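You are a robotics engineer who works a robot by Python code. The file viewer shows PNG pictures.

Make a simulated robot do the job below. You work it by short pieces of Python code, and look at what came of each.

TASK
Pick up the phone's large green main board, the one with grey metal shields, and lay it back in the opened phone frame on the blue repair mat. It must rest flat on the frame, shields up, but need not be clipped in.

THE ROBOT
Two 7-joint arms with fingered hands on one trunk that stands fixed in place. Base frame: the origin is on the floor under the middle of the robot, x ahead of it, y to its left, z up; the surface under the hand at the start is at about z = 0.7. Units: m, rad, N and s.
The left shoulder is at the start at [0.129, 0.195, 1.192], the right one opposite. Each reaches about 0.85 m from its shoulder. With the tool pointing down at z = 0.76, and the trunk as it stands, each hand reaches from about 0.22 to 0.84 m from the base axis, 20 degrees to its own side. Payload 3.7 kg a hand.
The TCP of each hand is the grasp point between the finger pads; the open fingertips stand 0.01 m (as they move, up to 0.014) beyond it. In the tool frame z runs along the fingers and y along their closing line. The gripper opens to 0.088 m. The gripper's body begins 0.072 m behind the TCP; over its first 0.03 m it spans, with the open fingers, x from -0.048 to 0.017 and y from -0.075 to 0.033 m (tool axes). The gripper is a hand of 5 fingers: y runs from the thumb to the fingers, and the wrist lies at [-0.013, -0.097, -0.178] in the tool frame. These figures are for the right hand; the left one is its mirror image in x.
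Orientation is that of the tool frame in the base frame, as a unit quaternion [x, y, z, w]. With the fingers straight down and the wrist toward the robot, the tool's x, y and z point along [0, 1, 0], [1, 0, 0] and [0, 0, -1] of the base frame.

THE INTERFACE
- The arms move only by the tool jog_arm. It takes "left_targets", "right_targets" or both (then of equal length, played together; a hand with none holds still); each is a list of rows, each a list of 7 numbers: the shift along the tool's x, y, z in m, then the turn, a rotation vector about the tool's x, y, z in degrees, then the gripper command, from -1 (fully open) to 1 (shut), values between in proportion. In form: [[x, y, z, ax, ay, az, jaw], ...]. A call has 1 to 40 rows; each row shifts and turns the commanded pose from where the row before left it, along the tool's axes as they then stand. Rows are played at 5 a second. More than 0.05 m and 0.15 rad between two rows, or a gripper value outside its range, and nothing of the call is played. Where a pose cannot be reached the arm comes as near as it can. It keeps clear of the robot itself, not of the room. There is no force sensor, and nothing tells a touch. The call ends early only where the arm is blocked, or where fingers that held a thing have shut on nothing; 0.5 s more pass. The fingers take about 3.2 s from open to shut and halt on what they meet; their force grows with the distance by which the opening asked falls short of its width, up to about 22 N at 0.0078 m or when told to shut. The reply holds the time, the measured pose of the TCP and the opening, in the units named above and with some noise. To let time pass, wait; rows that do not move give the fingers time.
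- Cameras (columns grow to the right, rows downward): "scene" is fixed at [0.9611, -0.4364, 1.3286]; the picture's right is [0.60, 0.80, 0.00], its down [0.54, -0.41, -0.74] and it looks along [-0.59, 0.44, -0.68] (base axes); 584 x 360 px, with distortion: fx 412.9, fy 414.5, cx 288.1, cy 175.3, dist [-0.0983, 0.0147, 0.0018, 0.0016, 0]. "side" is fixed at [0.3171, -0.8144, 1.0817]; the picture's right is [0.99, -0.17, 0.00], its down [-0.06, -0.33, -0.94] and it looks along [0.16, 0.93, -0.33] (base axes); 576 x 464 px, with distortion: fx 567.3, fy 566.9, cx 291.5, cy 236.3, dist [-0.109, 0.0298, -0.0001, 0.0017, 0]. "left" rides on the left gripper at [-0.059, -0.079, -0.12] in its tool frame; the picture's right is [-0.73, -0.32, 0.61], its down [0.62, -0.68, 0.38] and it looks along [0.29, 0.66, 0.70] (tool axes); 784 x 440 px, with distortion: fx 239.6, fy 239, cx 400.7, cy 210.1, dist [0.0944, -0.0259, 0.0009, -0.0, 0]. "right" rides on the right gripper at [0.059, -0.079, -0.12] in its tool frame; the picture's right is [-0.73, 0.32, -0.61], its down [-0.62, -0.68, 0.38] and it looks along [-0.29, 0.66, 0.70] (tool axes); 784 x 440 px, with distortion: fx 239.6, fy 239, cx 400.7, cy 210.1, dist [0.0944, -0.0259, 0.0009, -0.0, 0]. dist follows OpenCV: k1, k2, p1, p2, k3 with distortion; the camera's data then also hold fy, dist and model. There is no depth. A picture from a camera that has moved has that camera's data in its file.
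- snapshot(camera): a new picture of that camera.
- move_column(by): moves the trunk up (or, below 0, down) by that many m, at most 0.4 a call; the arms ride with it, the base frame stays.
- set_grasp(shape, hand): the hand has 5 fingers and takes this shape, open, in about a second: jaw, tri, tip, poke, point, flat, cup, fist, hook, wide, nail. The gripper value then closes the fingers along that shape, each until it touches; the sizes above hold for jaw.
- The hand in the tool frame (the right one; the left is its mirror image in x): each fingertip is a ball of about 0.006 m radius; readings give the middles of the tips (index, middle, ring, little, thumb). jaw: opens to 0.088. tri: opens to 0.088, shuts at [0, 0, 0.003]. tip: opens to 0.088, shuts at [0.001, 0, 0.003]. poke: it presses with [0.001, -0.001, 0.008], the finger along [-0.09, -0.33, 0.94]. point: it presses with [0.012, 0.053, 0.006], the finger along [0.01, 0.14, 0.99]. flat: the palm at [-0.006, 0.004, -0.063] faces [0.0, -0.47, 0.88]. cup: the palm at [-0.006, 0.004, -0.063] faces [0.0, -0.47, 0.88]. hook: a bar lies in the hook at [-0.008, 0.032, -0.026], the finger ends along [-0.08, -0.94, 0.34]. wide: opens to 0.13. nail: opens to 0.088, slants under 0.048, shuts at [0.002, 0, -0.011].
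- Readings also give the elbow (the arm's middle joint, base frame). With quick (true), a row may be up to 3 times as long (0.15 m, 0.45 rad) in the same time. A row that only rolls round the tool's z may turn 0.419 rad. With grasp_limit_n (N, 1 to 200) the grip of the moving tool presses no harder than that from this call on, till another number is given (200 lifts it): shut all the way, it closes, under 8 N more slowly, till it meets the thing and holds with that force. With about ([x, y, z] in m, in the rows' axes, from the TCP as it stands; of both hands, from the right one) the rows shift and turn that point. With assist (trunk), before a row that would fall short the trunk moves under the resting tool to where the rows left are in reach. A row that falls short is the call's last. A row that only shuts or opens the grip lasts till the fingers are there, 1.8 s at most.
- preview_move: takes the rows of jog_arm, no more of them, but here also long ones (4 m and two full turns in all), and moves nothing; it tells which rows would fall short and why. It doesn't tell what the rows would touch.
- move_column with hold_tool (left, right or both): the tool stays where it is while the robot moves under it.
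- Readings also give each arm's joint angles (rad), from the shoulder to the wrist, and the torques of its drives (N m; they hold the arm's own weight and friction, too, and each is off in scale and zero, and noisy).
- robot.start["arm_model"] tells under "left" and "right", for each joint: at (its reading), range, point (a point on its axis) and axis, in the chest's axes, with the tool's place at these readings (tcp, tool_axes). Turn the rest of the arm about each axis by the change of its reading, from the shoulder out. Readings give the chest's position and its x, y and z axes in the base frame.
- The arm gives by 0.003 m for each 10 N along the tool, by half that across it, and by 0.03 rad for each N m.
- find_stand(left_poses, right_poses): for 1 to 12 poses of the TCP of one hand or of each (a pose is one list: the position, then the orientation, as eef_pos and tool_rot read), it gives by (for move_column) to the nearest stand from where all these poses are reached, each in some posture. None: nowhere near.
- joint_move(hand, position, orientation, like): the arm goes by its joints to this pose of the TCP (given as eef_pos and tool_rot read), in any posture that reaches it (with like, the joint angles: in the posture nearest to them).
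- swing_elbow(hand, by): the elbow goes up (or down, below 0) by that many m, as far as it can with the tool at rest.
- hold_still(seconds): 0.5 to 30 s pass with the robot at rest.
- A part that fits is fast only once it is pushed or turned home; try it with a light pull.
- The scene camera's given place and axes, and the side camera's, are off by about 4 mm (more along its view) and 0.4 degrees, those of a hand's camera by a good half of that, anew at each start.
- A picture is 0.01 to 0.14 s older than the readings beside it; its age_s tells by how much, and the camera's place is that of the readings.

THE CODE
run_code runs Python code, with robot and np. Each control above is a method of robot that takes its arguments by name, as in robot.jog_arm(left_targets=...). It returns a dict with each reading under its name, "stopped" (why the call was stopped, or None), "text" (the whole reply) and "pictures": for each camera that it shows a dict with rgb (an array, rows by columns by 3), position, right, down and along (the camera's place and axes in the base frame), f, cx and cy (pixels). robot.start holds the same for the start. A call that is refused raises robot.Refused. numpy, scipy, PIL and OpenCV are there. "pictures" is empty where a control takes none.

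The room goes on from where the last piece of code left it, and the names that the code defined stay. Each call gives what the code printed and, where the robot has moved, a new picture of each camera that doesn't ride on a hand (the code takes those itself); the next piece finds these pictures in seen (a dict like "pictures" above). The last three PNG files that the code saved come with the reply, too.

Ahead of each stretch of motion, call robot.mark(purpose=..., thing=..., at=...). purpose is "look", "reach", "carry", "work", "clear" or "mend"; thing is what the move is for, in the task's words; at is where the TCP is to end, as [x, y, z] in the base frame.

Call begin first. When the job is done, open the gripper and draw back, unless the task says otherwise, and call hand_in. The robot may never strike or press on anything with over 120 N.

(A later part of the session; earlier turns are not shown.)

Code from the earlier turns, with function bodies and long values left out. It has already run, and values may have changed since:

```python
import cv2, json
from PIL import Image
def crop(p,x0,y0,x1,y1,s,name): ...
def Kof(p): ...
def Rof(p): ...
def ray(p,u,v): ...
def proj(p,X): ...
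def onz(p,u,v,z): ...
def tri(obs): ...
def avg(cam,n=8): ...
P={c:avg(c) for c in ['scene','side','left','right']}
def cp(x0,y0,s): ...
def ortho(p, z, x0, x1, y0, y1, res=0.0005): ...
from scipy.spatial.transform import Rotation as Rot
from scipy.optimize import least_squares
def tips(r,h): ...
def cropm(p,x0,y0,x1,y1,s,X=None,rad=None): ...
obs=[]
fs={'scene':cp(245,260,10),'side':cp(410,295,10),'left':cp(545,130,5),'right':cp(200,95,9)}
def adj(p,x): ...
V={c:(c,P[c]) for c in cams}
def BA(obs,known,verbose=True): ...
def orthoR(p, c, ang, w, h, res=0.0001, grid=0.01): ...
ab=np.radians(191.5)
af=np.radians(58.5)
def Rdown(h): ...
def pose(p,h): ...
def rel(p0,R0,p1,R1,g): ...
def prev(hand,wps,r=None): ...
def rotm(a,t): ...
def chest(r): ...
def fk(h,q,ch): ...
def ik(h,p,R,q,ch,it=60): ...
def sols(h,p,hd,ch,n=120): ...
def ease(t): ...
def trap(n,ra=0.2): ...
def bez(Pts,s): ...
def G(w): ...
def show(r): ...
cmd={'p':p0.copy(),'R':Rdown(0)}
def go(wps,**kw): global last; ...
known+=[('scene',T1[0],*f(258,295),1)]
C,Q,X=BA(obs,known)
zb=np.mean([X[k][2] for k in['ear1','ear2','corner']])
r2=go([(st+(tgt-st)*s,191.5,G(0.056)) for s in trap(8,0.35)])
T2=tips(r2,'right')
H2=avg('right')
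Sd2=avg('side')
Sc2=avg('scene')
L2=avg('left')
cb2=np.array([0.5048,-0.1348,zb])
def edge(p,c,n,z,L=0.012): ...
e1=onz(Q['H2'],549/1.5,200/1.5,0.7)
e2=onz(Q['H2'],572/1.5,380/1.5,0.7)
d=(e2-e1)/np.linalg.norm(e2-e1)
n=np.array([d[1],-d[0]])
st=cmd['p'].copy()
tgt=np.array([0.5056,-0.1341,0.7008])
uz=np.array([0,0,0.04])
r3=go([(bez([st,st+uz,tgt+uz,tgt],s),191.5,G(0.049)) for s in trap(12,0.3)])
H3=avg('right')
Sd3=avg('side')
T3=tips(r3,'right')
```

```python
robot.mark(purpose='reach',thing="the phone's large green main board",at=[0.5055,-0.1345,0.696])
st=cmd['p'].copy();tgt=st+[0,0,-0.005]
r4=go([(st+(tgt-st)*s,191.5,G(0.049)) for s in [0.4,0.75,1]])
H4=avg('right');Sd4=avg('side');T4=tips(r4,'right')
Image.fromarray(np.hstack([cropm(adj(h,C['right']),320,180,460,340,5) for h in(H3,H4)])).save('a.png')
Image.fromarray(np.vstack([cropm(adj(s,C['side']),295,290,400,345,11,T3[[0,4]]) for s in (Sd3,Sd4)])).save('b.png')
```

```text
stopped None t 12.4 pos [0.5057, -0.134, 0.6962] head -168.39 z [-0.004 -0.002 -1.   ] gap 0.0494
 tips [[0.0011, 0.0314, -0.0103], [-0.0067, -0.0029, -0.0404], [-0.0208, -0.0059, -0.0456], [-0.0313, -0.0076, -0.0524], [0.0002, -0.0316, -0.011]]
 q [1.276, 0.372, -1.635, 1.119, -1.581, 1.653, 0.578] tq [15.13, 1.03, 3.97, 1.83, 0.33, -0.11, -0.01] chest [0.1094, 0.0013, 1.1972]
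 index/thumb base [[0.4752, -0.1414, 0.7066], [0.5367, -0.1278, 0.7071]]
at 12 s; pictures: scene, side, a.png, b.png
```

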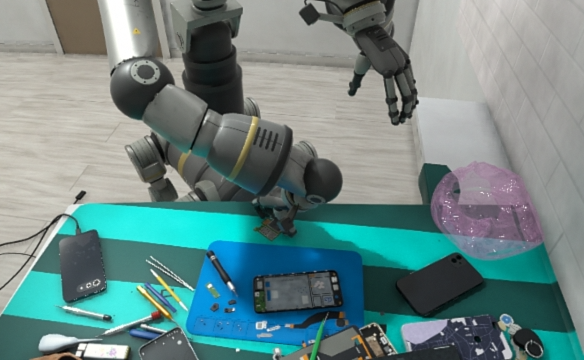

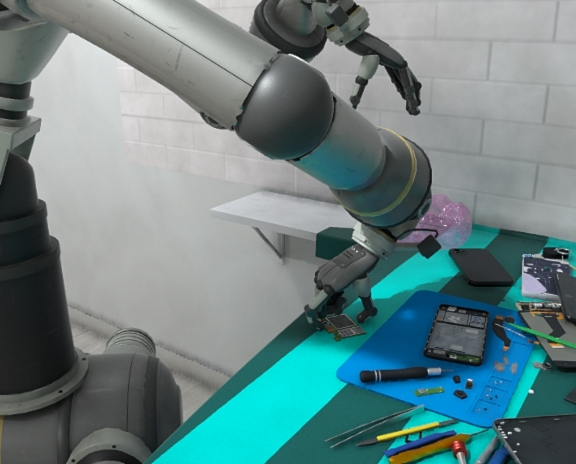

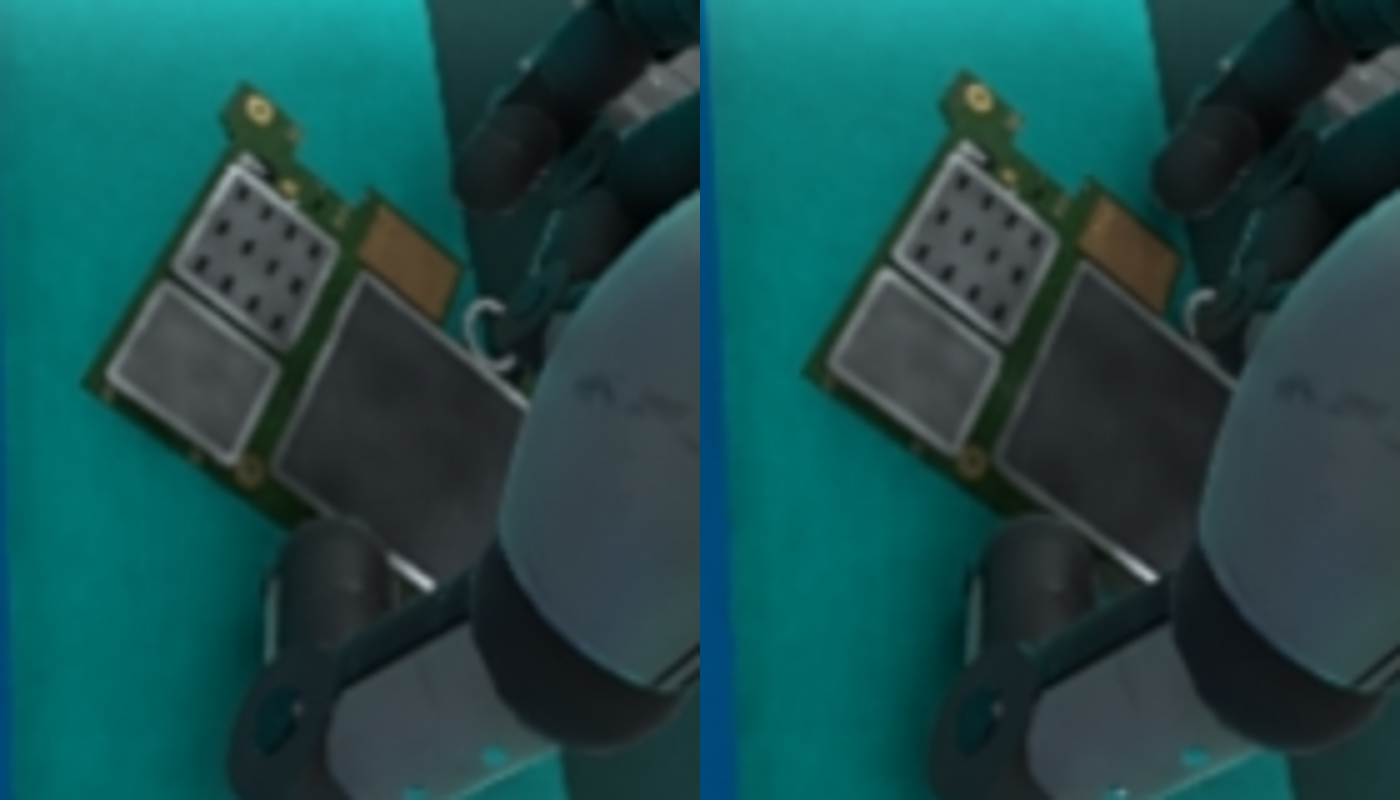

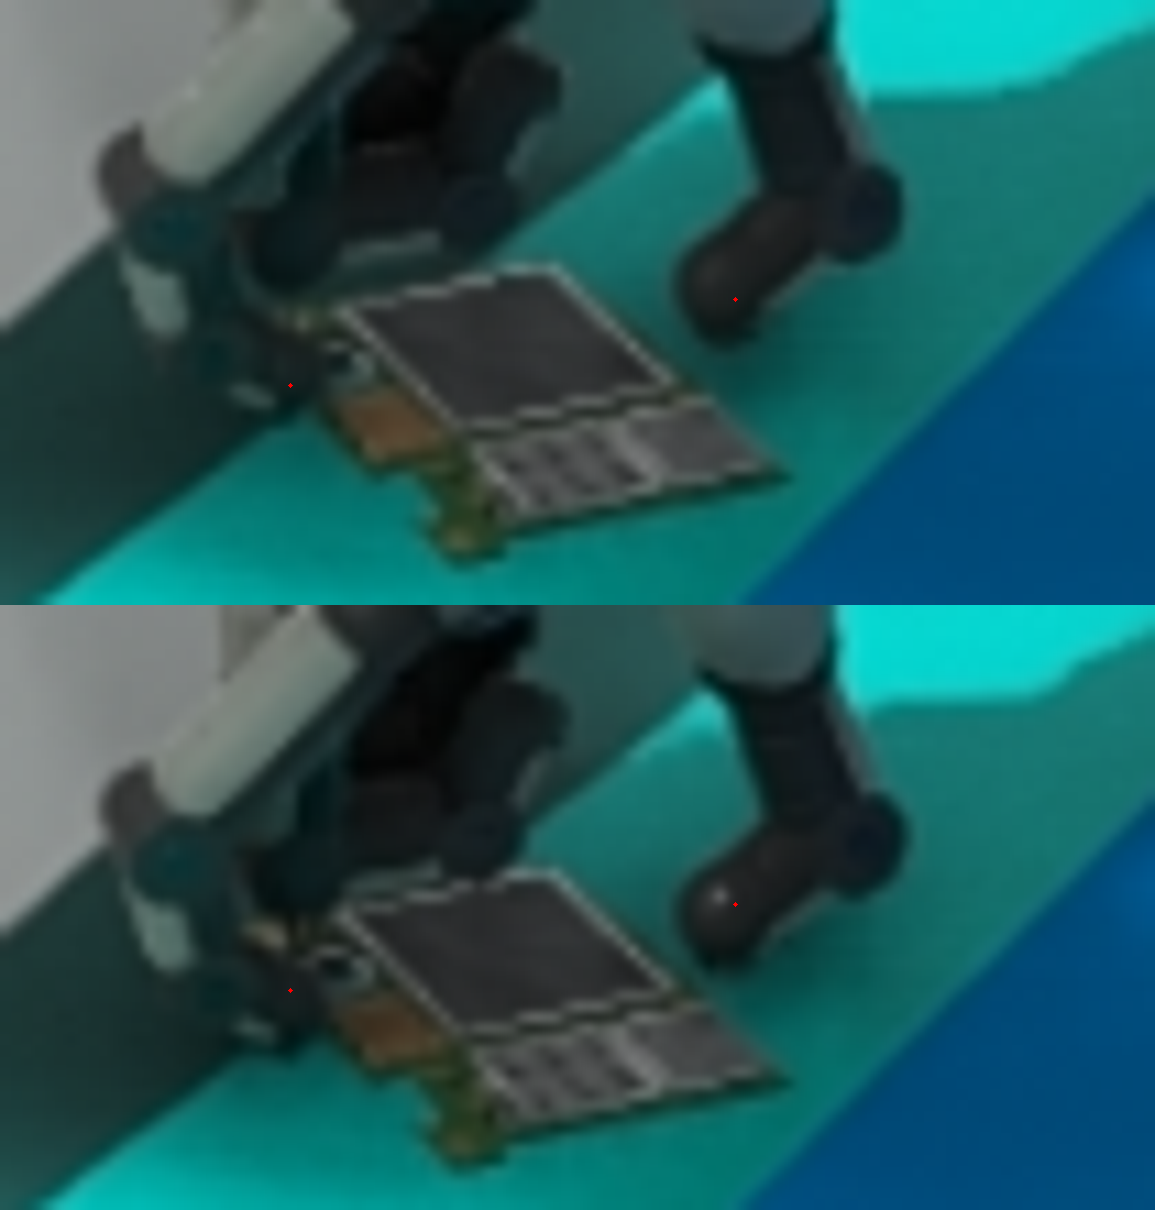

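```python
tgt=cmd['p']+[0,0,-0.0008]
r5=go([(tgt,191.5,1.0),(tgt,191.5,1.0)],grasp_limit_n=5)
print(r5['text'])
H5=avg('right',4);Sd5=avg('side',4);T5=tips(r5,'right')
Image.fromarray(np.hstack([cropm(adj(h,C['right']),320,180,460,340,5) for h in(H4,H5)])).save('a.png')
Image.fromarray(np.vstack([cropm(adj(s,C['side']),295,290,400,345,11,T5[[0,4]]) for s in (Sd4,Sd5)])).save('b.png')
```

```text
stopped None t 13.9 pos [0.5041, -0.1338, 0.6966] head -168.39 z [-0.006 -0.001 -1.   ] gap 0.0416
 tips [[0.0011, 0.0263, -0.01], [-0.0068, -0.003, -0.0461], [-0.0218, -0.0055, -0.0511], [-0.0303, -0.0067, -0.056], [0.0014, -0.0272, -0.0104]]
 q [1.276, 0.37, -1.635, 1.114, -1.581, 1.653, 0.574] tq [15.65, 1.63, 3.96, 1.84, 0.35, 0.17, 0.06] chest [0.1097, 0.0014, 1.1971]
 index/thumb base [[0.4786, -0.1402, 0.7067], [0.5311, -0.1297, 0.7068]]
clock: 13.9
left_eef_pos: [0.5977, 0.0031, 0.9782]
left_tool_rot: [0.707, 0.707, 0.0, 0.001]
left_finger_gap: 0.0879
left_shape: jaw
left_fingertips: [[-0.0048, 0.0487, 0.0018], [0.009, 0.0495, 0.0032], [0.0227, 0.0497, 0.0008], [0.0356, 0.0473, -0.0161], [0.0005, -0.05, 0.0012]]
left_joint angles: [1.038, 0.159, -0.744, 1.929, 0.213, -1.906, 0.808]
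left_joint torques: [14.31, -2.28, 4.5, 3.47, -0.23, 0.34, -0.18]
left_elbow: [0.3772, 0.2267, 0.9694]
right_eef_pos: [0.5041, -0.1338, 0.6966]
right_tool_rot: [0.775, -0.632, -0.002, 0.002]
right_finger_gap: 0.0416
right_shape: nail
right_fingertips: [[0.0011, 0.0263, -0.01], [-0.0068, -0.003, -0.0461], [-0.0218, -0.0055, -0.0511], [-0.0303, -0.0067, -0.056], [0.0014, -0.0272, -0.0104]]
right_joint angles: [1.276, 0.37, -1.635, 1.114, -1.581, 1.653, 0.574]
right_joint torques: [15.65, 1.63, 3.96, 1.84, 0.35, 0.17, 0.06]
right_elbow: [0.3964, -0.2876, 1.0159]
right joints allow a turn about the tool's z of: [2.269, -2.793]
trunk travel left (down, up): [-0.212, 0.204]
chest position: [0.1097, 0.0014, 1.1971]
chest axes: [[0.9642, 0.0, -0.265], [0.0, 1.0, -0.0001], [0.265, 0.0001, 0.9642]]
at 14 s; pictures: scene, side, a.png, b.png
```

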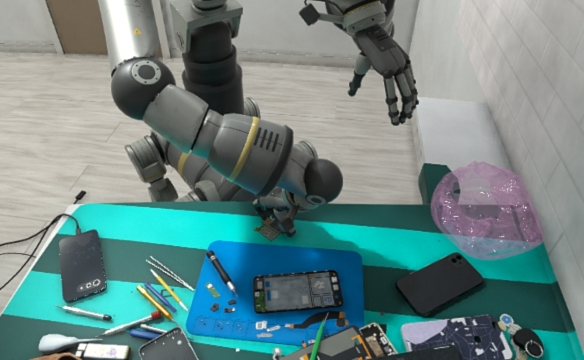

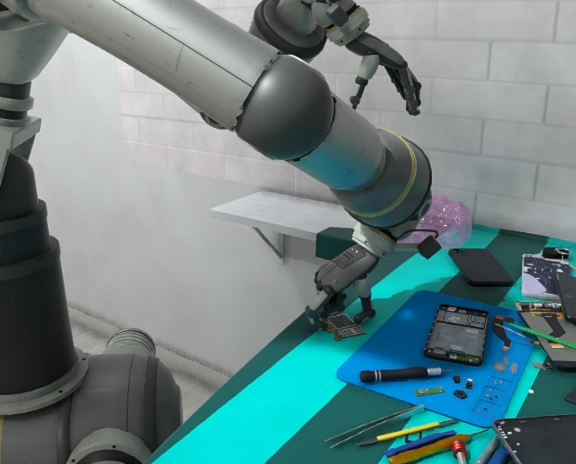

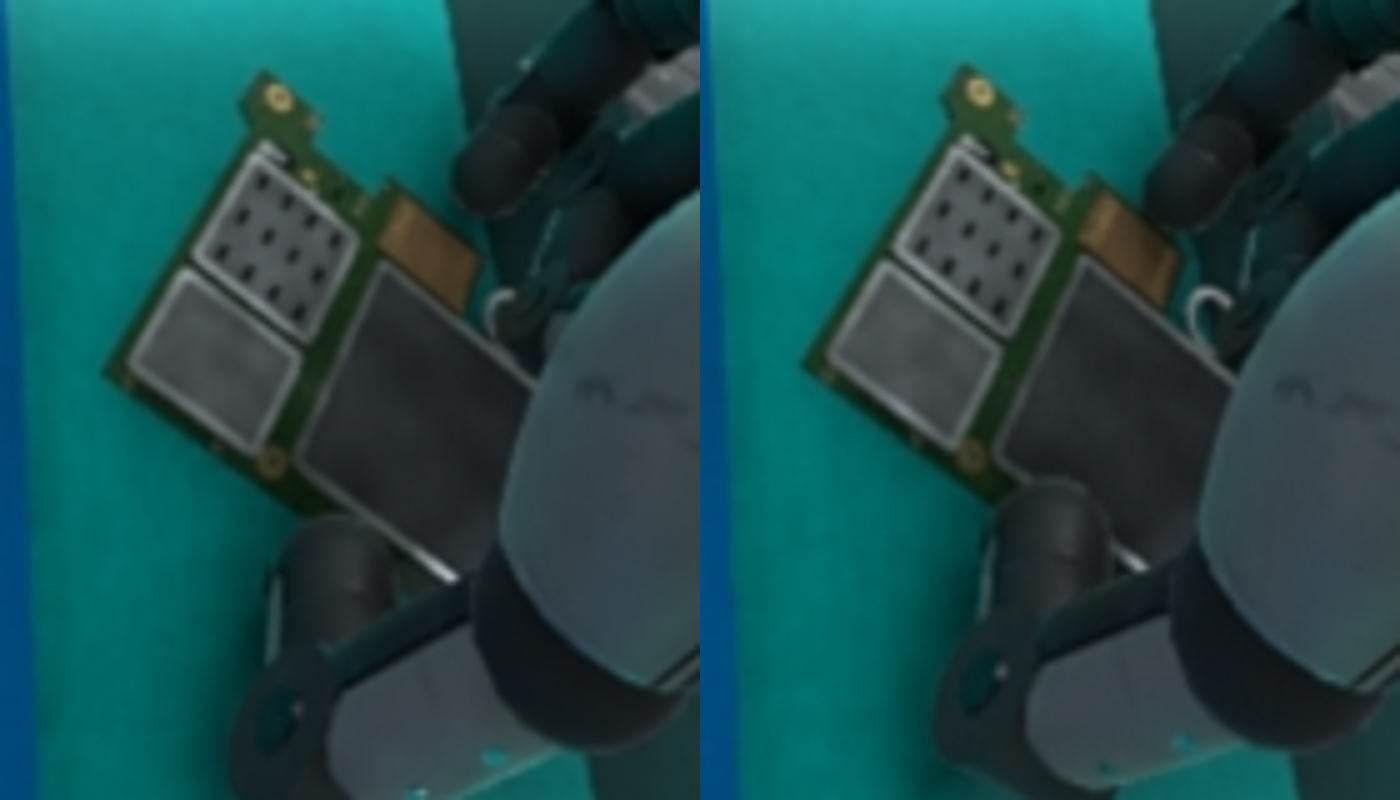

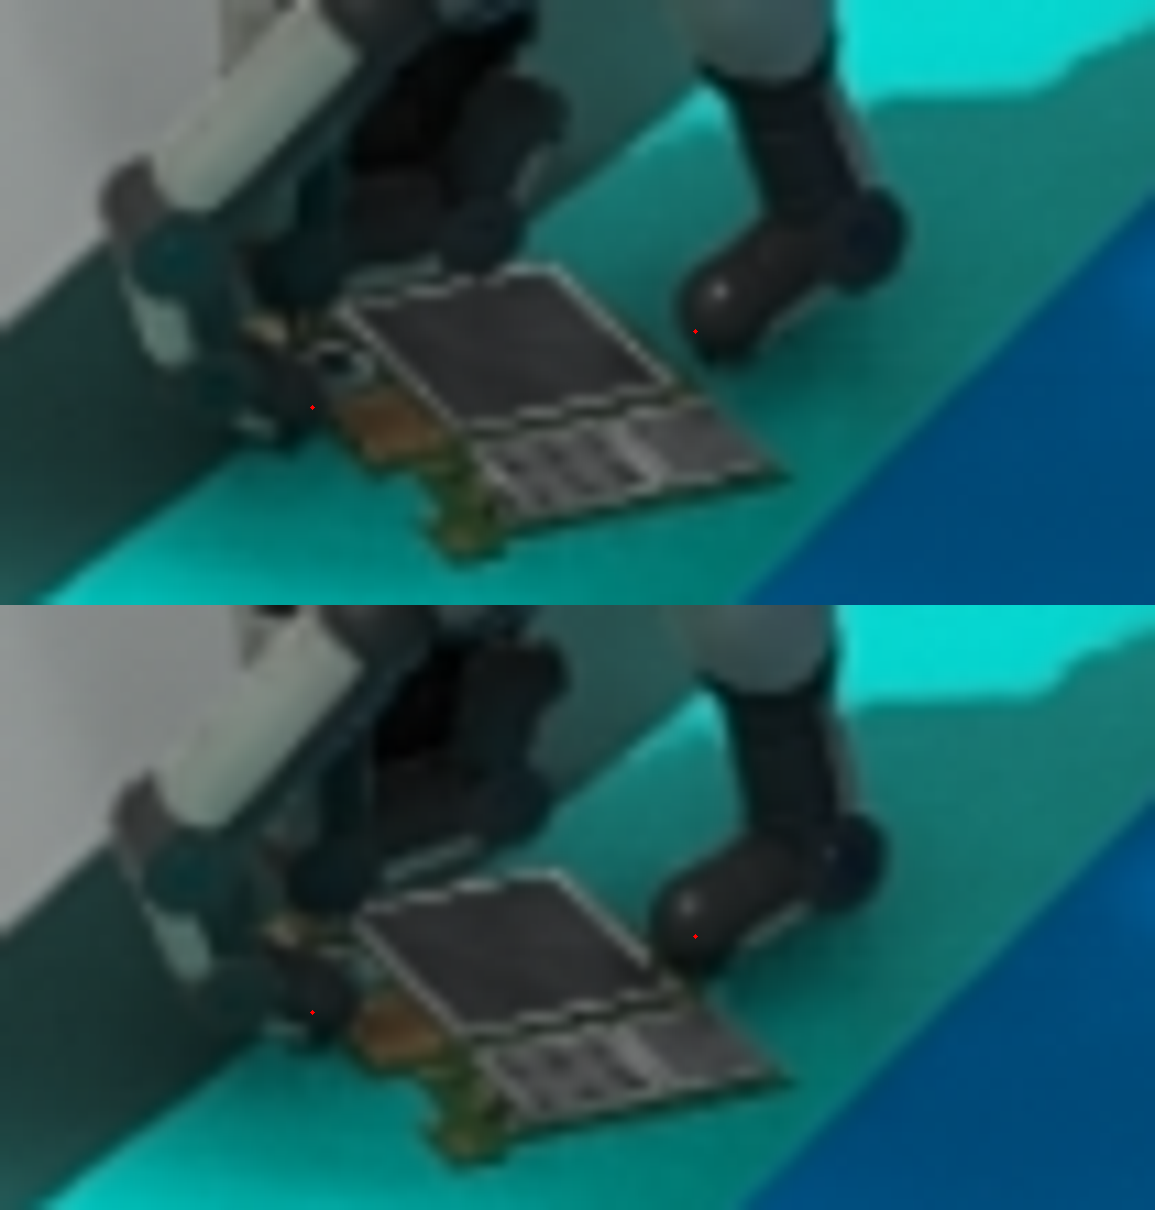

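```python
robot.mark(purpose='carry',thing="the phone's large green main board",at=[0.68,-0.15,0.706])
st=cmd['p'].copy()
r6=go([(st+[0,0,dz],191.5,1.0) for dz in [0.003,0.008,0.015,0.022,0.027]],grasp_limit_n=5)
H6=avg('right',4);Sd6=avg('side',4);T6=tips(r6,'right')
Image.fromarray(np.hstack([cropm(adj(h,C['right']),320,180,460,340,5) for h in(H5,H6)])).save('a.png')
Image.fromarray(cropm(adj(Sd6,C['side']),295,270,400,345,11,T6[[0,4]])).save('b.png')
```

```text
stopped None t 15.3 pos [0.5037, -0.1348, 0.7223] head -168.39 z [-0.004 -0.002 -1.   ] gap 0.0416
 tips [[0.0018, 0.0262, -0.0097], [-0.0066, -0.0027, -0.0482], [-0.0211, -0.0041, -0.0525], [-0.0308, -0.0062, -0.0576], [0.0014, -0.0272, -0.0104]]
 q [1.309, 0.414, -1.621, 1.213, -1.562, 1.688, 0.628] tq [17.49, 1.96, 5.04, 1.5, 0.51, 0.35, 0.01] chest [0.1098, 0.0013, 1.1971]
 index/thumb base [[0.4784, -0.1418, 0.7321], [0.5307, -0.1307, 0.7326]]
at 15 s; pictures: scene, side, a.png, b.png
```

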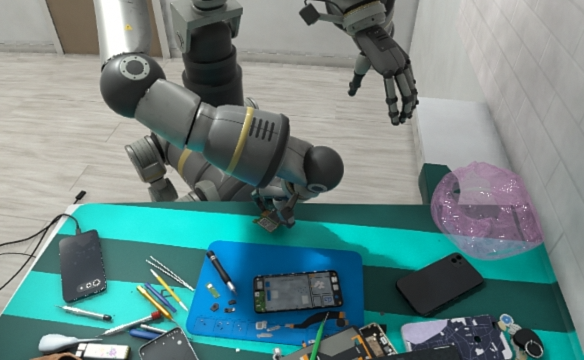

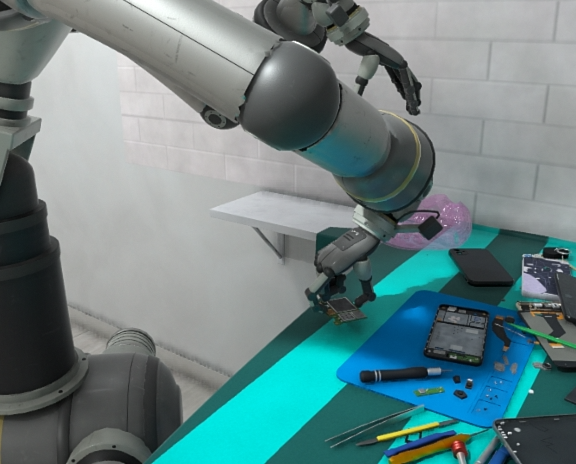

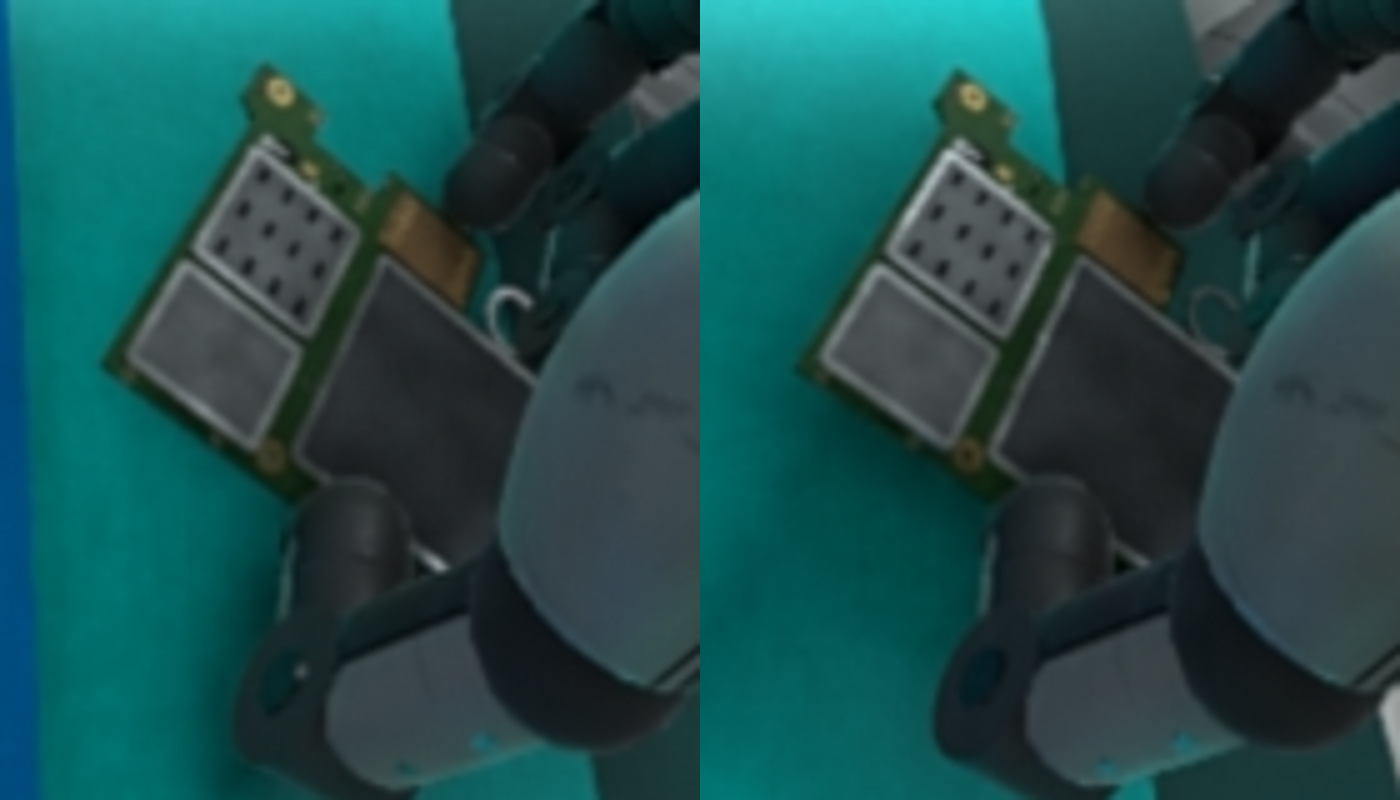

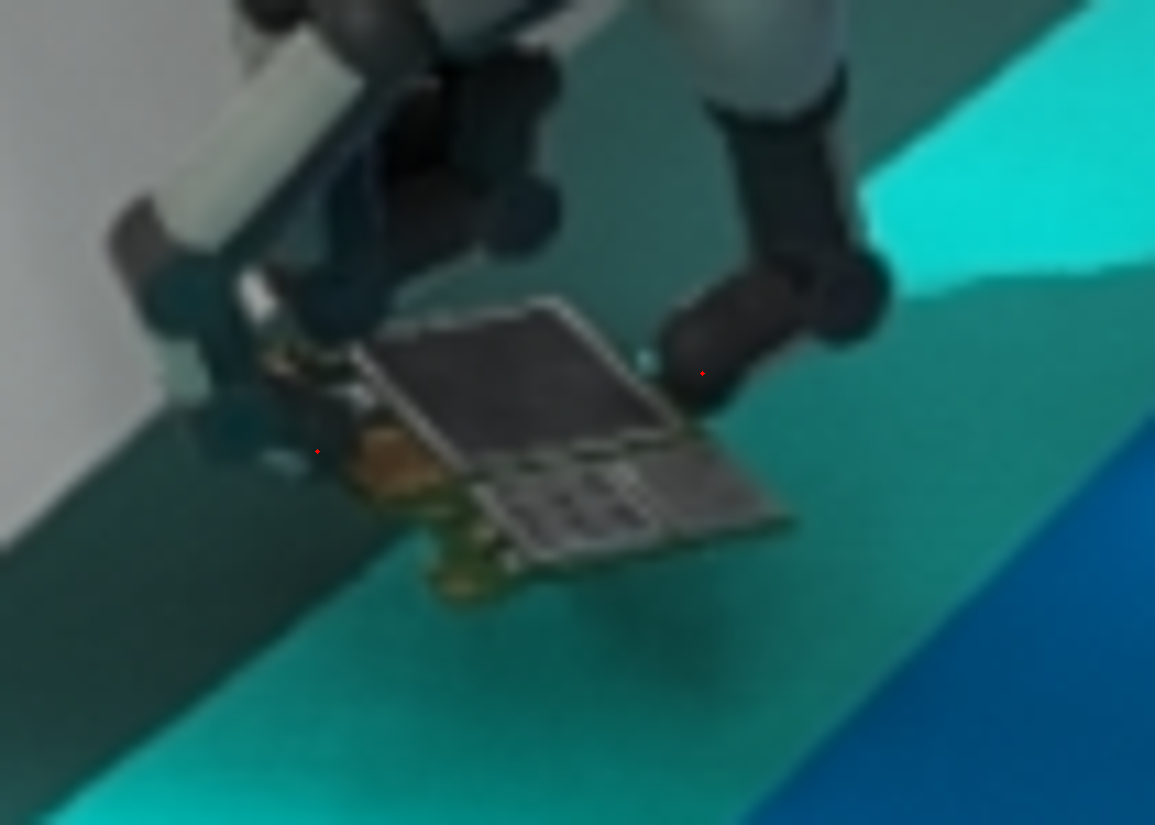

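```python
st=cmd['p'].copy();tgt=np.array([0.6804,-0.1501,0.728])
wps=[(bez([st,st+[0.04,0,0.025],tgt+[-0.04,0,0.02],tgt],s),191.5-133*s,1.0) for s in trap(26,0.25)]
t=prev('right',[w[:2] for w in wps]+[(tgt-[0,0,0.028],58.5)],last);print(t)
if t.startswith('every'):
    r7=go(wps,grasp_limit_n=5)
    H7=avg('right',6);Sd7=avg('side',6);Sc7=avg('scene',6);L7=avg('left',6);T7=tips(r7,'right')
    Image.fromarray(cropm(H7,260,160,480,400,5)).save('a.png')
    Image.fromarray(np.hstack([cropm(Sd7,410,260,510,375,7),cropm(Sc7,265,220,365,335,7)])).save('b.png')
    Image.fromarray(cropm(L7,520,110,784,280,5)).save('c.png')
```

```text
every row is in reach
right fingertips at the last pose, as now bent (base frame): [[0.695, -0.126, 0.71], [0.687, -0.155, 0.748], [0.697, -0.164, 0.753], [0.705, -0.171, 0.758], [0.667, -0.172, 0.711]]
stopped None t 20.8 pos [0.6797, -0.1514, 0.7272] head 58.9 z [-0.001  0.002 -1.   ] gap 0.0416
 tips [[0.0018, 0.0262, -0.0097], [-0.0066, -0.0027, -0.0482], [-0.0211, -0.0041, -0.0525], [-0.0308, -0.0062, -0.0576], [0.0014, -0.0272, -0.0104]]
 q [1.216, 0.55, -1.326, 1.014, -1.464, 0.714, 2.283] tq [18.19, 3.17, 5.5, 2.54, 0.51, -0.35, -0.03] chest [0.1098, 0.0013, 1.1971]
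 index/thumb base [[0.6917, -0.1281, 0.7369], [0.6645, -0.174, 0.7376]]
at 21 s; pictures: scene, side, a.png, b.png, c.png
```

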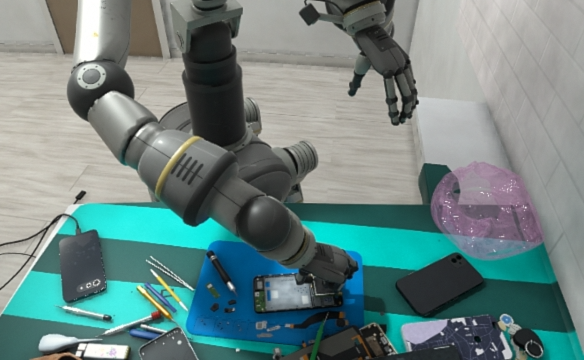

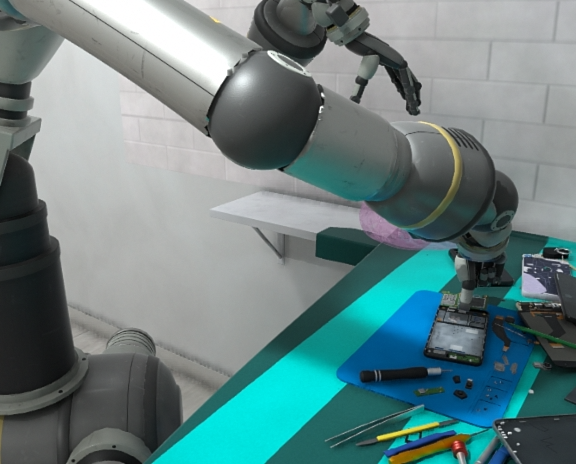

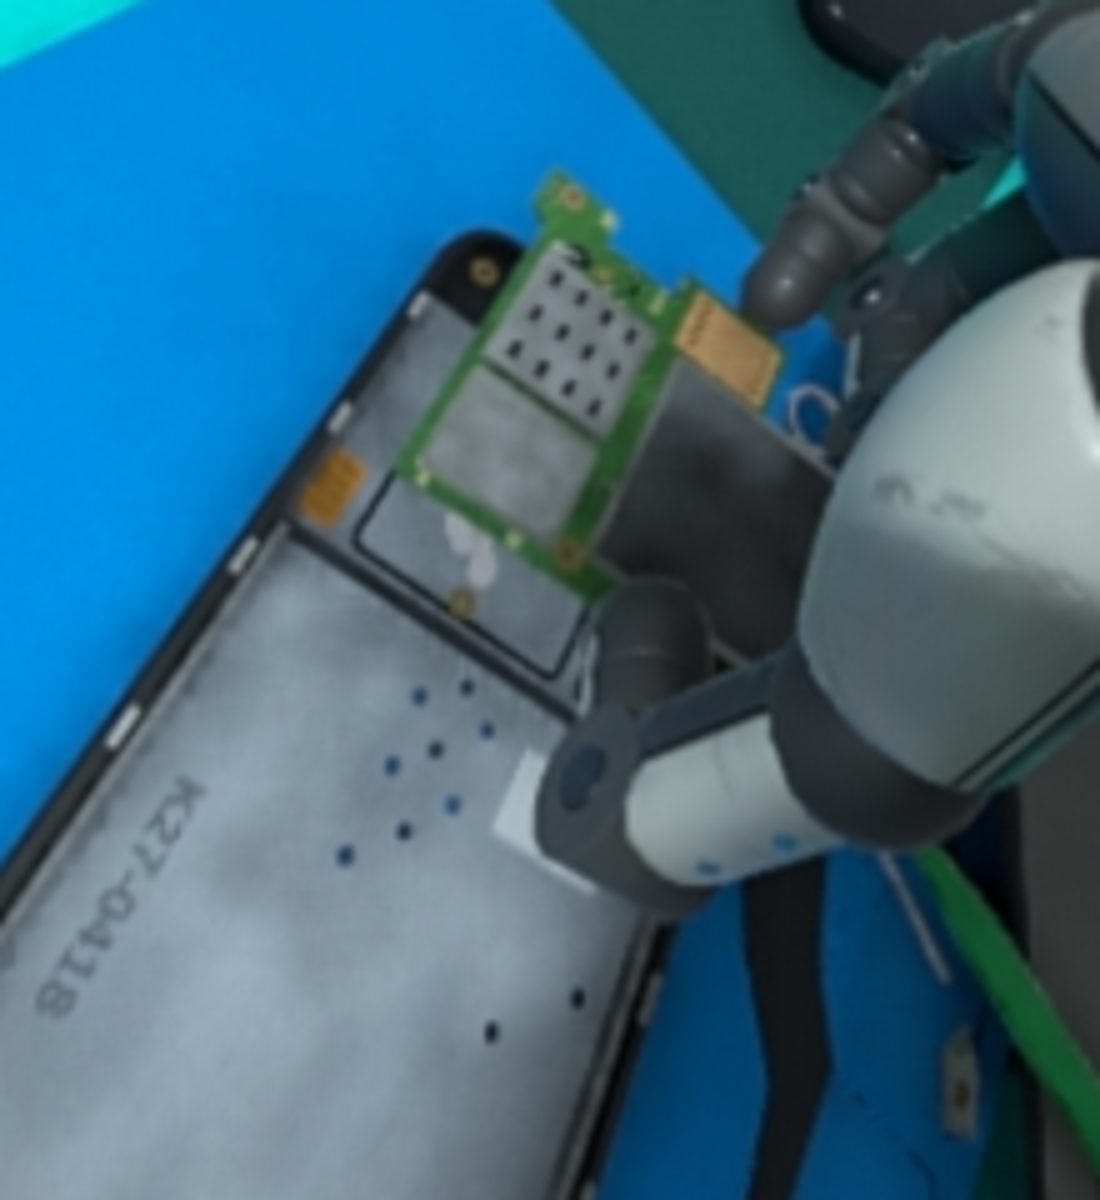

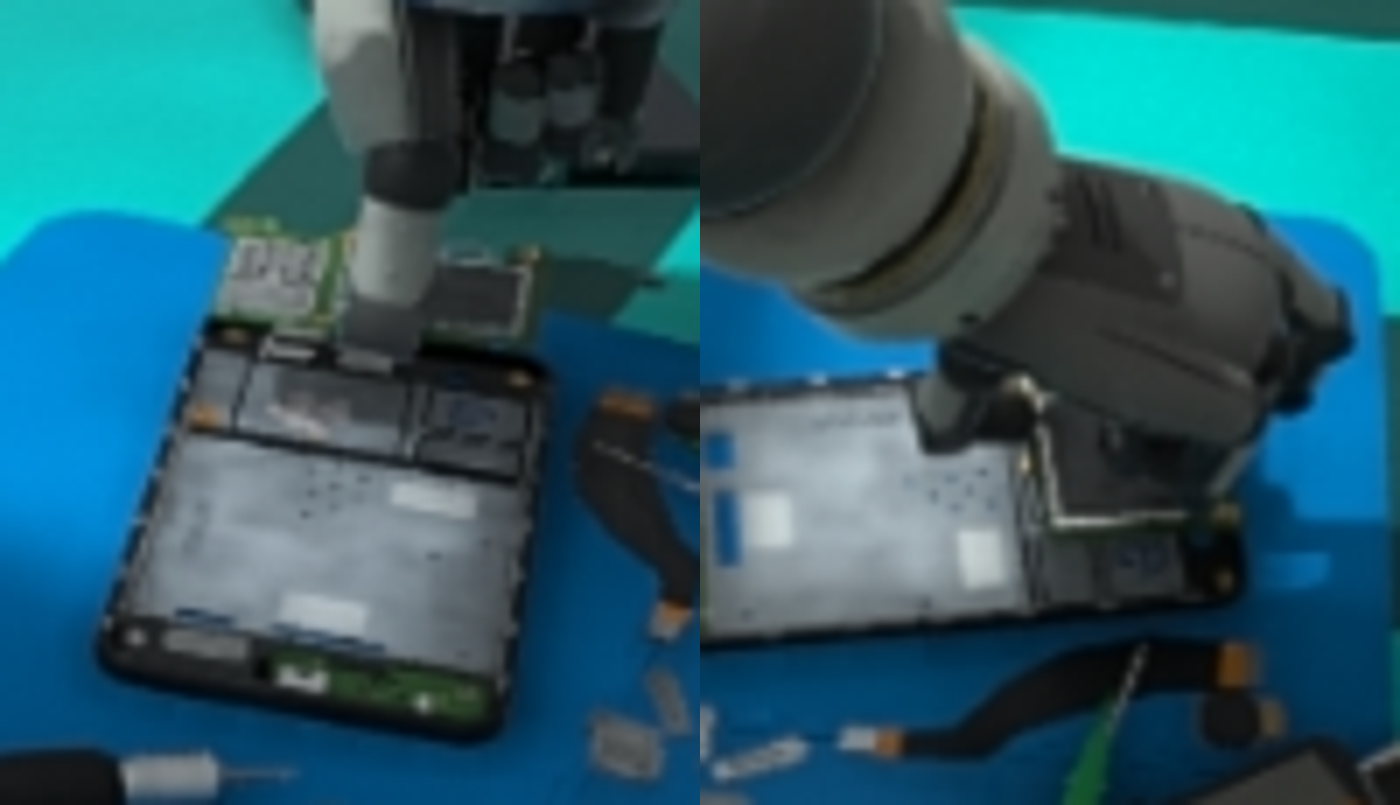

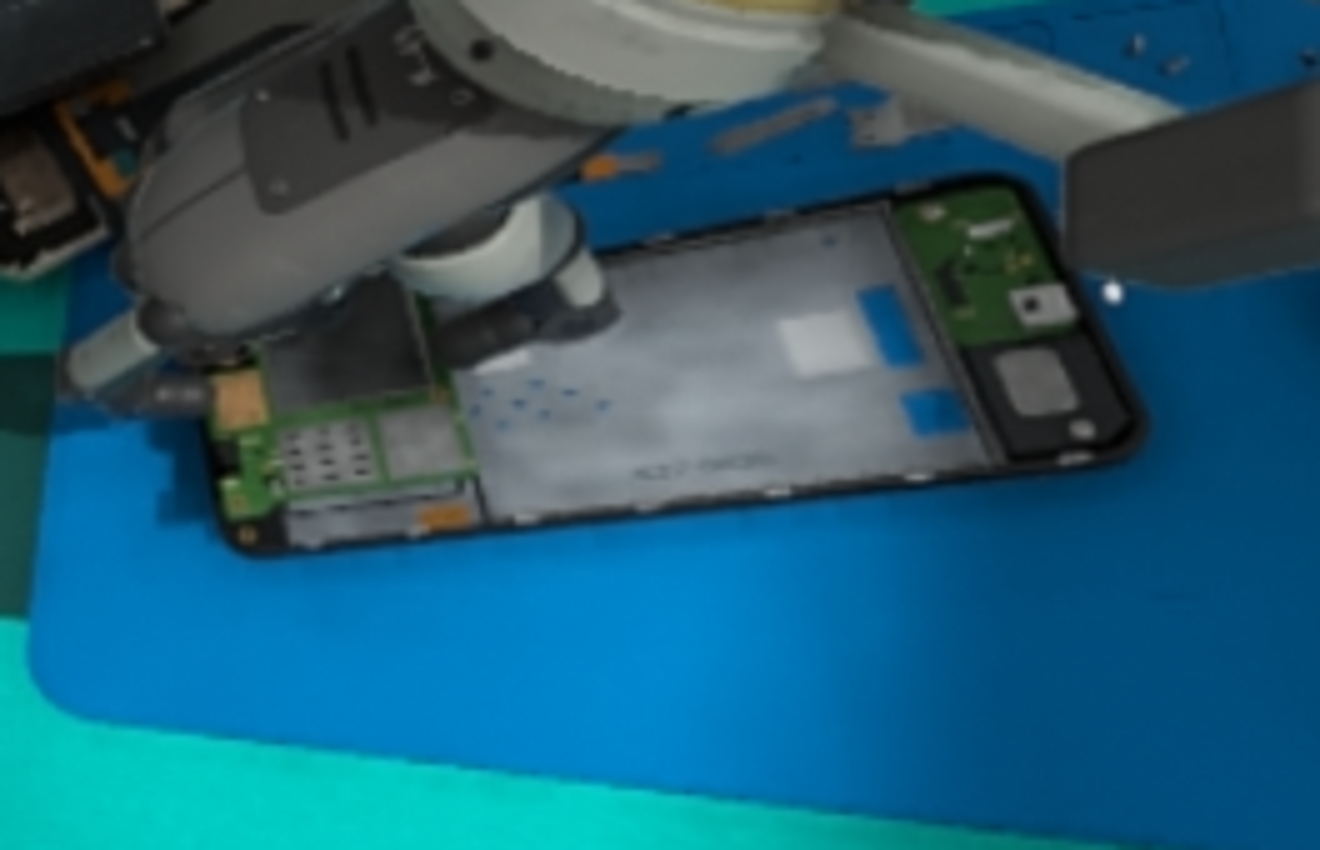

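```python
V['H7']=('right',H7);V['L7']=('left',L7)
fH=cp(260,160,5);fL=cp(520,110,5);fS=cp(410,260,7);fC=cp(265,220,7)
o2=[]
for k,xy in {'brL':(484,271),'forange':(332,486),'b3':(461,602),'h1':(420,695),'h2':(467,687),'h3':(487,731),'h4':(436,749),'h5':(392,765),'h6':(453,804),'h7':(404,831),'h8':(345,855),'h9':(491,1031),'h10':(577,998)}.items(): o2.append(('H7',k,*fH(*xy),0.4))
for k,xy in {'b3':(311,338),'h1':(377,325),'h2':(351,312),'h3':(362,292),'h4':(394,303),'h5':(420,315),'h6':(412,285),'h7':(445,292),'h8':(479,305),'h9':(491,212),'h10':(441,190)}.items(): o2.append(('left',k,*fs['left'](*xy),0.4))
for k,xy in {'h8':(436,384),'h7':(478,375),'h6':(513,361),'h5':(446,354),'h4':(480,345),'h3':(520,334),'h1':(446,324),'h9':(619,443),'h10':(696,427)}.items(): o2.append(('side',k,*fs['side'](*xy),0.4))
for k,xy in {'h8':(499,287),'h7':(535,307),'h6':(567,325),'h5':(559,284),'h4':(586,301),'h3':(616,320),'h1':(602,274),'h10':(522,461),'b3':(672,263)}.items(): o2.append(('scene',k,*fs['scene'](*xy),0.4))
o2+=[('H7','Bear2',*fH(571,195),.4),('L7','Bear2',*fL(236,501),.4),('side','Bear2',*fS(237,224),.5),('H7','Bh3',*fH(567,553),.4),('L7','Bh3',*fL(440,394),.4),('H7','Bcorner',*fH(395,468),.5),('L7','Bcorner',*fL(476,468),.6),('side','Bear1',*fS(532,254),.4),('scene','Bear1',*fC(525,514),.4),('side','BshB',*fS(523,333),.4),('scene','BshB',*fC(356,523),.4)]
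C,Q,X=BA(obs+o2,known)
upf=np.array([np.cos(af),np.sin(af),0]);rtf=np.array([np.sin(af),-np.cos(af),0]);cf=np.array([0.6804,-0.1501,0])
def F(x): x=np.asarray(x)-cf; return np.round([x@rtf*1e3,x@upf*1e3,x[2]*1e3],1)
for k in['brL','brR','b3','hole','met2','h4','Bear2','Bear1','Bh3','Bcorner','BshB']: print(k,F(X[k]))
zf=X['brL'][2]
Image.fromarray(np.vstack([np.hstack([orthoR(Q[v],cf+[0,0,zf],af,0.09,0.08,0.000125,0.005) for v in vs]) for vs in(['H7','left'],['scene','side'])])).save('a.png')
```

```text
scene [ 0.1 -2.   0.8] [-0.41  0.35  0.05]
side [-0.5 -0.8  3.2] [ 0.04 -0.08 -0.17]
left [0.2 2.1 5.5] [0.23 0.1  0.09]
right [ 0.2  0.8 -2.7] [ 0.1  -0.03 -0.13]
Bcorner [ 0.6402 -0.1544  0.7333] [0.6 0.4 1.4]
Bear1 [ 0.7135 -0.148   0.7358] [0.7 0.8 1.2]
Bear2 [ 0.6645 -0.116   0.7328] [0.5 0.5 1.1]
Bh3 [ 0.6596 -0.1631  0.7348] [0.6 0.4 1.1]
BshB [ 0.6927 -0.1824  0.7372] [0.6 0.8 1.1]
b3 [ 0.6616 -0.163   0.7059] [0.5 0.4 1.1]
brL [ 0.6656 -0.1161  0.7067] [0.5 0.5 1.1]
brR [ 0.715  -0.1463  0.7066] [0.6 0.5 1.1]
bsq [ 0.6113 -0.2228  0.7063] [0.4 0.4 0.9]
corner [ 0.4681 -0.1882  0.7024] [0.3 0.4 1. ]
ear1 [ 0.4125 -0.1397  0.703 ] [0.4 0.5 1. ]
ear2 [ 0.4236 -0.1963  0.7028] [0.4 0.4 0.9]
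forange [ 0.644  -0.1492  0.7066] [0.4 0.4 1. ]
h1 [ 0.6559 -0.1739  0.7061] [0.4 0.3 1. ]
h10 [ 0.6761 -0.2076  0.7061] [0.4 0.4 1. ]
h2 [ 0.6622 -0.1732  0.706 ] [0.6 0.3 1.4]
h3 [ 0.6648 -0.1783  0.7061] [0.4 0.3 1. ]
h4 [ 0.6582 -0.18    0.7059] [0.4 0.3 1. ]
h5 [ 0.6527 -0.1812  0.7057] [0.4 0.3 1. ]
h6 [ 0.6601 -0.1859  0.7063] [0.4 0.3 1. ]
h7 [ 0.654  -0.1881  0.7063] [0.4 0.3 1. ]
h8 [ 0.6472 -0.1897  0.7063] [0.4 0.3 1. ]
h9 [ 0.6648 -0.2088  0.7059] [0.4 0.4 1. ]
hole [ 0.7025 -0.1429  0.7062] [0.6 0.5 1.1]
met2 [ 0.6878 -0.1317  0.7069] [0.5 0.5 1.1]
orange [ 0.4218 -0.1672  0.7034] [0.4 0.4 1. ]
shA [ 0.4231 -0.1373  0.7045] [0.4 0.5 1. ]
shB [ 0.4531 -0.1312  0.7043] [0.3 0.5 1. ]
shC [ 0.4596 -0.1661  0.7036] [0.3 0.4 1. ]
shD [ 0.4298 -0.172   0.7034] [0.4 0.4 1. ]
spmetal [ 0.6059 -0.2358  0.7093] [0.3 0.4 0.9]
spscrew [ 0.5942 -0.2318  0.7098] [0.3 0.4 0.9]
wp1 [ 0.6744 -0.1893  0.7061] [0.5 0.4 1. ]
rms 0.4263143654703432 [ 0.4  0.6  0.3 -0.2  0.2 -0.2  0.2  0.   0.5 -0.   0.2  0.   0.4 -0.6  0.3  0.1  0.8 -0.8 -1.8 -0.  -0.7  0.3  0.2  0.5  0.3 -0. ]
brL [-30.4  21.2 706.7]
brR [ 27.5  21.3 706.6]
b3 [ -9.3 -20.8 705.9]
hole [ 15.1  17.6 706.2]
met2 [ -3.3  19.6 706.9]
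h4 [ -3.4 -37.1 705.9]
Bear2 [-31.4  20.7 732.8]
Bear1 [ 27.1  19.1 735.8]
Bh3 [-11.  -21.9 734.8]
Bcorner [-32.  -24.6 733.3]
BshB [ 27.3 -21.1 737.2]
at 21 s; pictures: a.png
```

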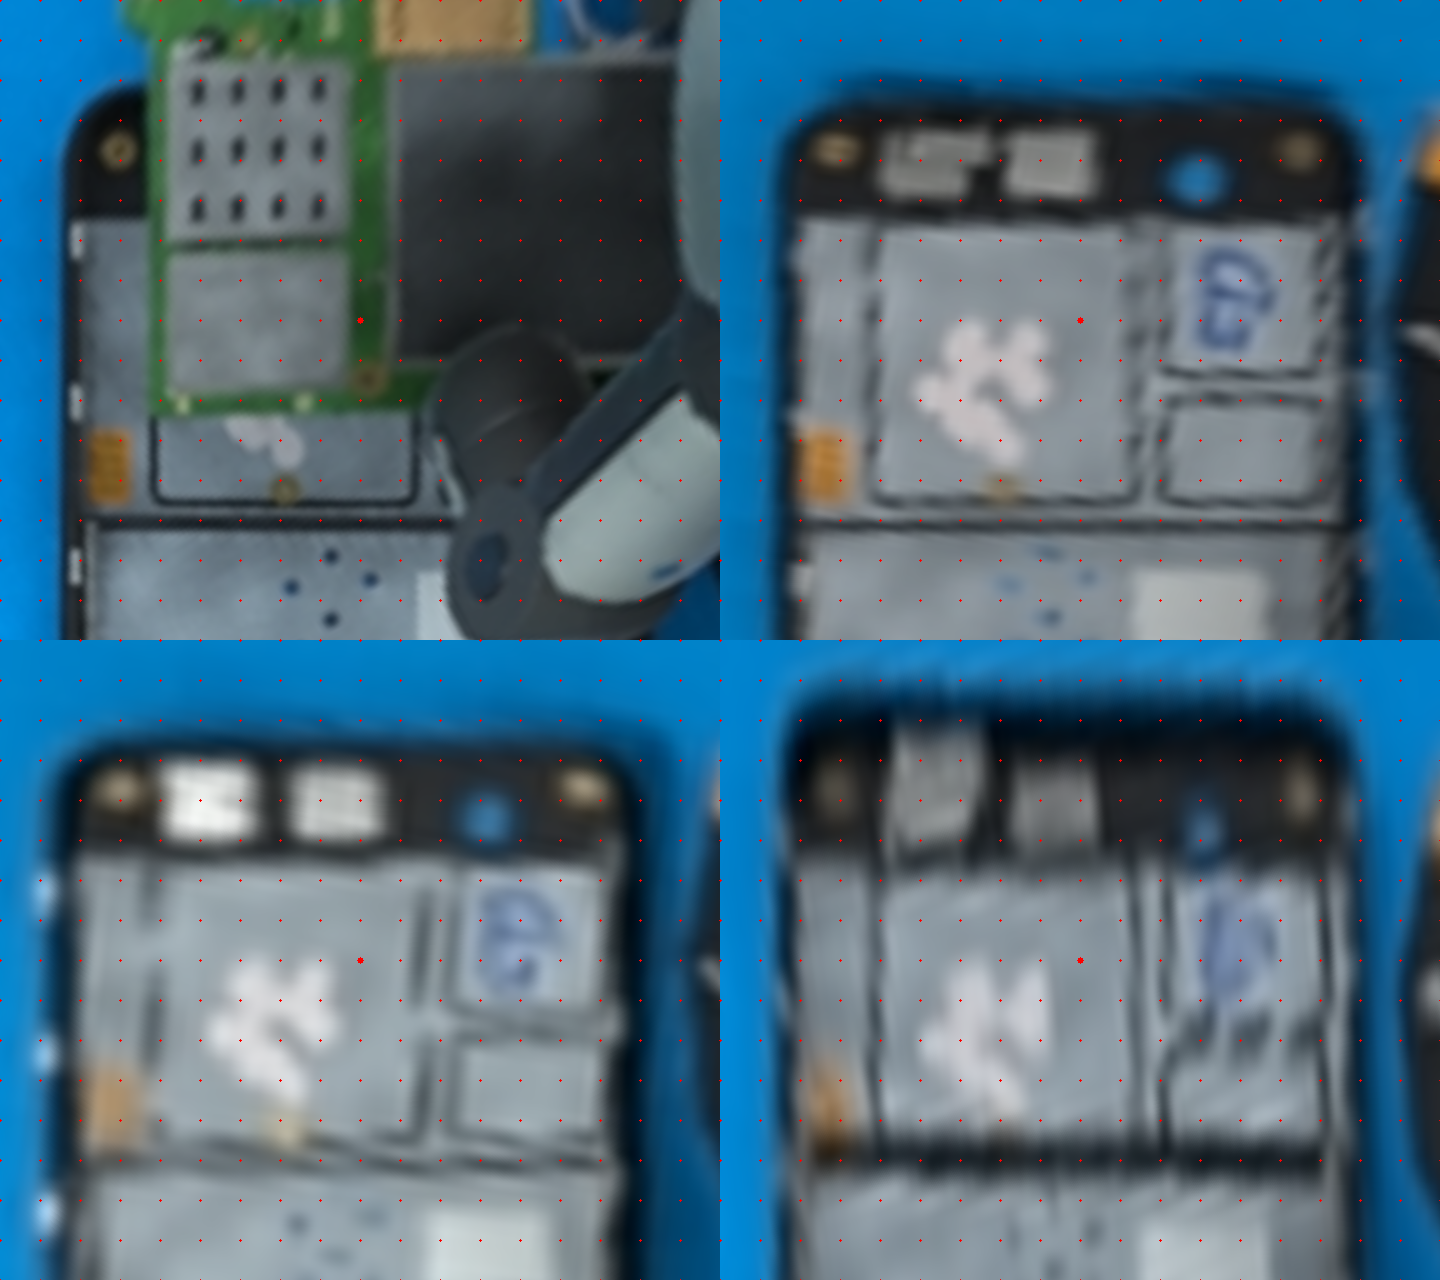

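```python
BM={'Bear2':(-30.2,21.3,0),'Bear1':(27.6,21.3,0),'Bh3':(-9.4,-20.9,0),'Bcorner':(-31.2,-23.7,0),'BshB':(28.4,-20.3,1.3)}
Rf=np.stack([rtf,upf,[0,0,1.]],1)
def fitB(ob,z0):
    def res(x):
        R=Rf@Rot.from_rotvec(x[3:]).as_matrix();t=cf+Rf@x[:3]
        return np.concatenate([(proj(p,t+R@np.array(BM[n])*1e-3)[0]-[u,v])/s for p,n,u,v,s in ob])
    s=least_squares(res,[0,0,z0,0,0,0],x_scale=[1e-3]*3+[1e-2]*3)
    print('board in frame mm',(s.x[:3]*1e3).round(1),'deg',np.degrees(s.x[3:]).round(1),'res',s.fun.round(1))
    return cf+Rf@s.x[:3],Rf@Rot.from_rotvec(s.x[3:]).as_matrix()
tb,Rb=fitB([(Q[v],n,u,w,s) for v,n,u,w,s in o2 if n in BM],0.735)
Rb_t=Rf@Rot.from_rotvec(np.radians([2.0,0,0])).as_matrix()
dR=Rb_t@Rb.T
tb_t=cf+[0,0,0.7160]
print('dR',np.degrees(Rf.T@Rot.from_matrix(dR).as_rotvec()).round(2))
print('tips then',[F(tb_t+dR@(T7[i]-tb)) for i in(0,4)])
pt=tb_t+dR@(cmd['p']-tb);Rt=dR@cmd['R'];print(pt)
st,Rs=cmd['p'].copy(),cmd['R'].copy();rv=Rot.from_matrix(dR).as_rotvec()
if np.degrees(np.linalg.norm(rv))<7 and np.linalg.norm((pt-st)[:2])<0.004:
    r8=go([(st+(pt-st)*s,Rot.from_rotvec(rv*s).as_matrix()@Rs,1.0) for s in trap(7,0.35)],grasp_limit_n=5)
    H8=avg('right',6);Sd8=avg('side',6);Sc8=avg('scene',6);L8=avg('left',6);T8=tips(r8,'right')
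    print([F(T8[i]) for i in(0,4)])
    Image.fromarray(cropm(H8,300,170,450,330,7)).save('a.png')
    Image.fromarray(np.hstack([cropm(Sd8,425,285,500,345,10),cropm(Sc8,285,255,360,315,10)])).save('b.png')
    Image.fromarray(cropm(L8,540,155,650,230,10)).save('c.png')
```

```text
board in frame mm [ -1.1  -0.9 734.4] deg [-0.8 -2.2 -0.1] res [ 0.1  0.6  0.9  0.2  1.5 -0.5  0.3  0.9 -0.5 -0.3 -0.  -1.1  0.4  1.4 -0.9  0.2  1.6 -0.9 -0.9 -0.1 -0.4  0.8]
dR [2.8  2.16 0.13]
tips then [array([ -0.7,  25.5, 719.8]), array([  0.2, -27.9, 717.8])]
[ 0.68181631 -0.14952188  0.70960311]
stopped None t 22.6 pos [0.6814, -0.1493, 0.7086] head 58.73 z [-0.005  0.064 -0.998] gap 0.0416
 tips [[0.0018, 0.0262, -0.0097], [-0.0066, -0.0027, -0.0482], [-0.0211, -0.0041, -0.0525], [-0.0308, -0.0062, -0.0576], [0.0014, -0.0272, -0.0104]]
 q [1.164, 0.499, -1.253, 0.89, -1.358, 0.728, 2.112] tq [17.75, 3.58, 4.7, 2.85, 0.57, -0.51, 0.07] chest [0.1099, 0.0013, 1.1971]
 index/thumb base [[0.6935, -0.1266, 0.7197], [0.6662, -0.1725, 0.7176]]
[array([ -1.1,  26.9, 719.7]), array([ -0.5, -26.5, 717.6])]
at 23 s; pictures: scene, side, a.png, b.png, c.png
```

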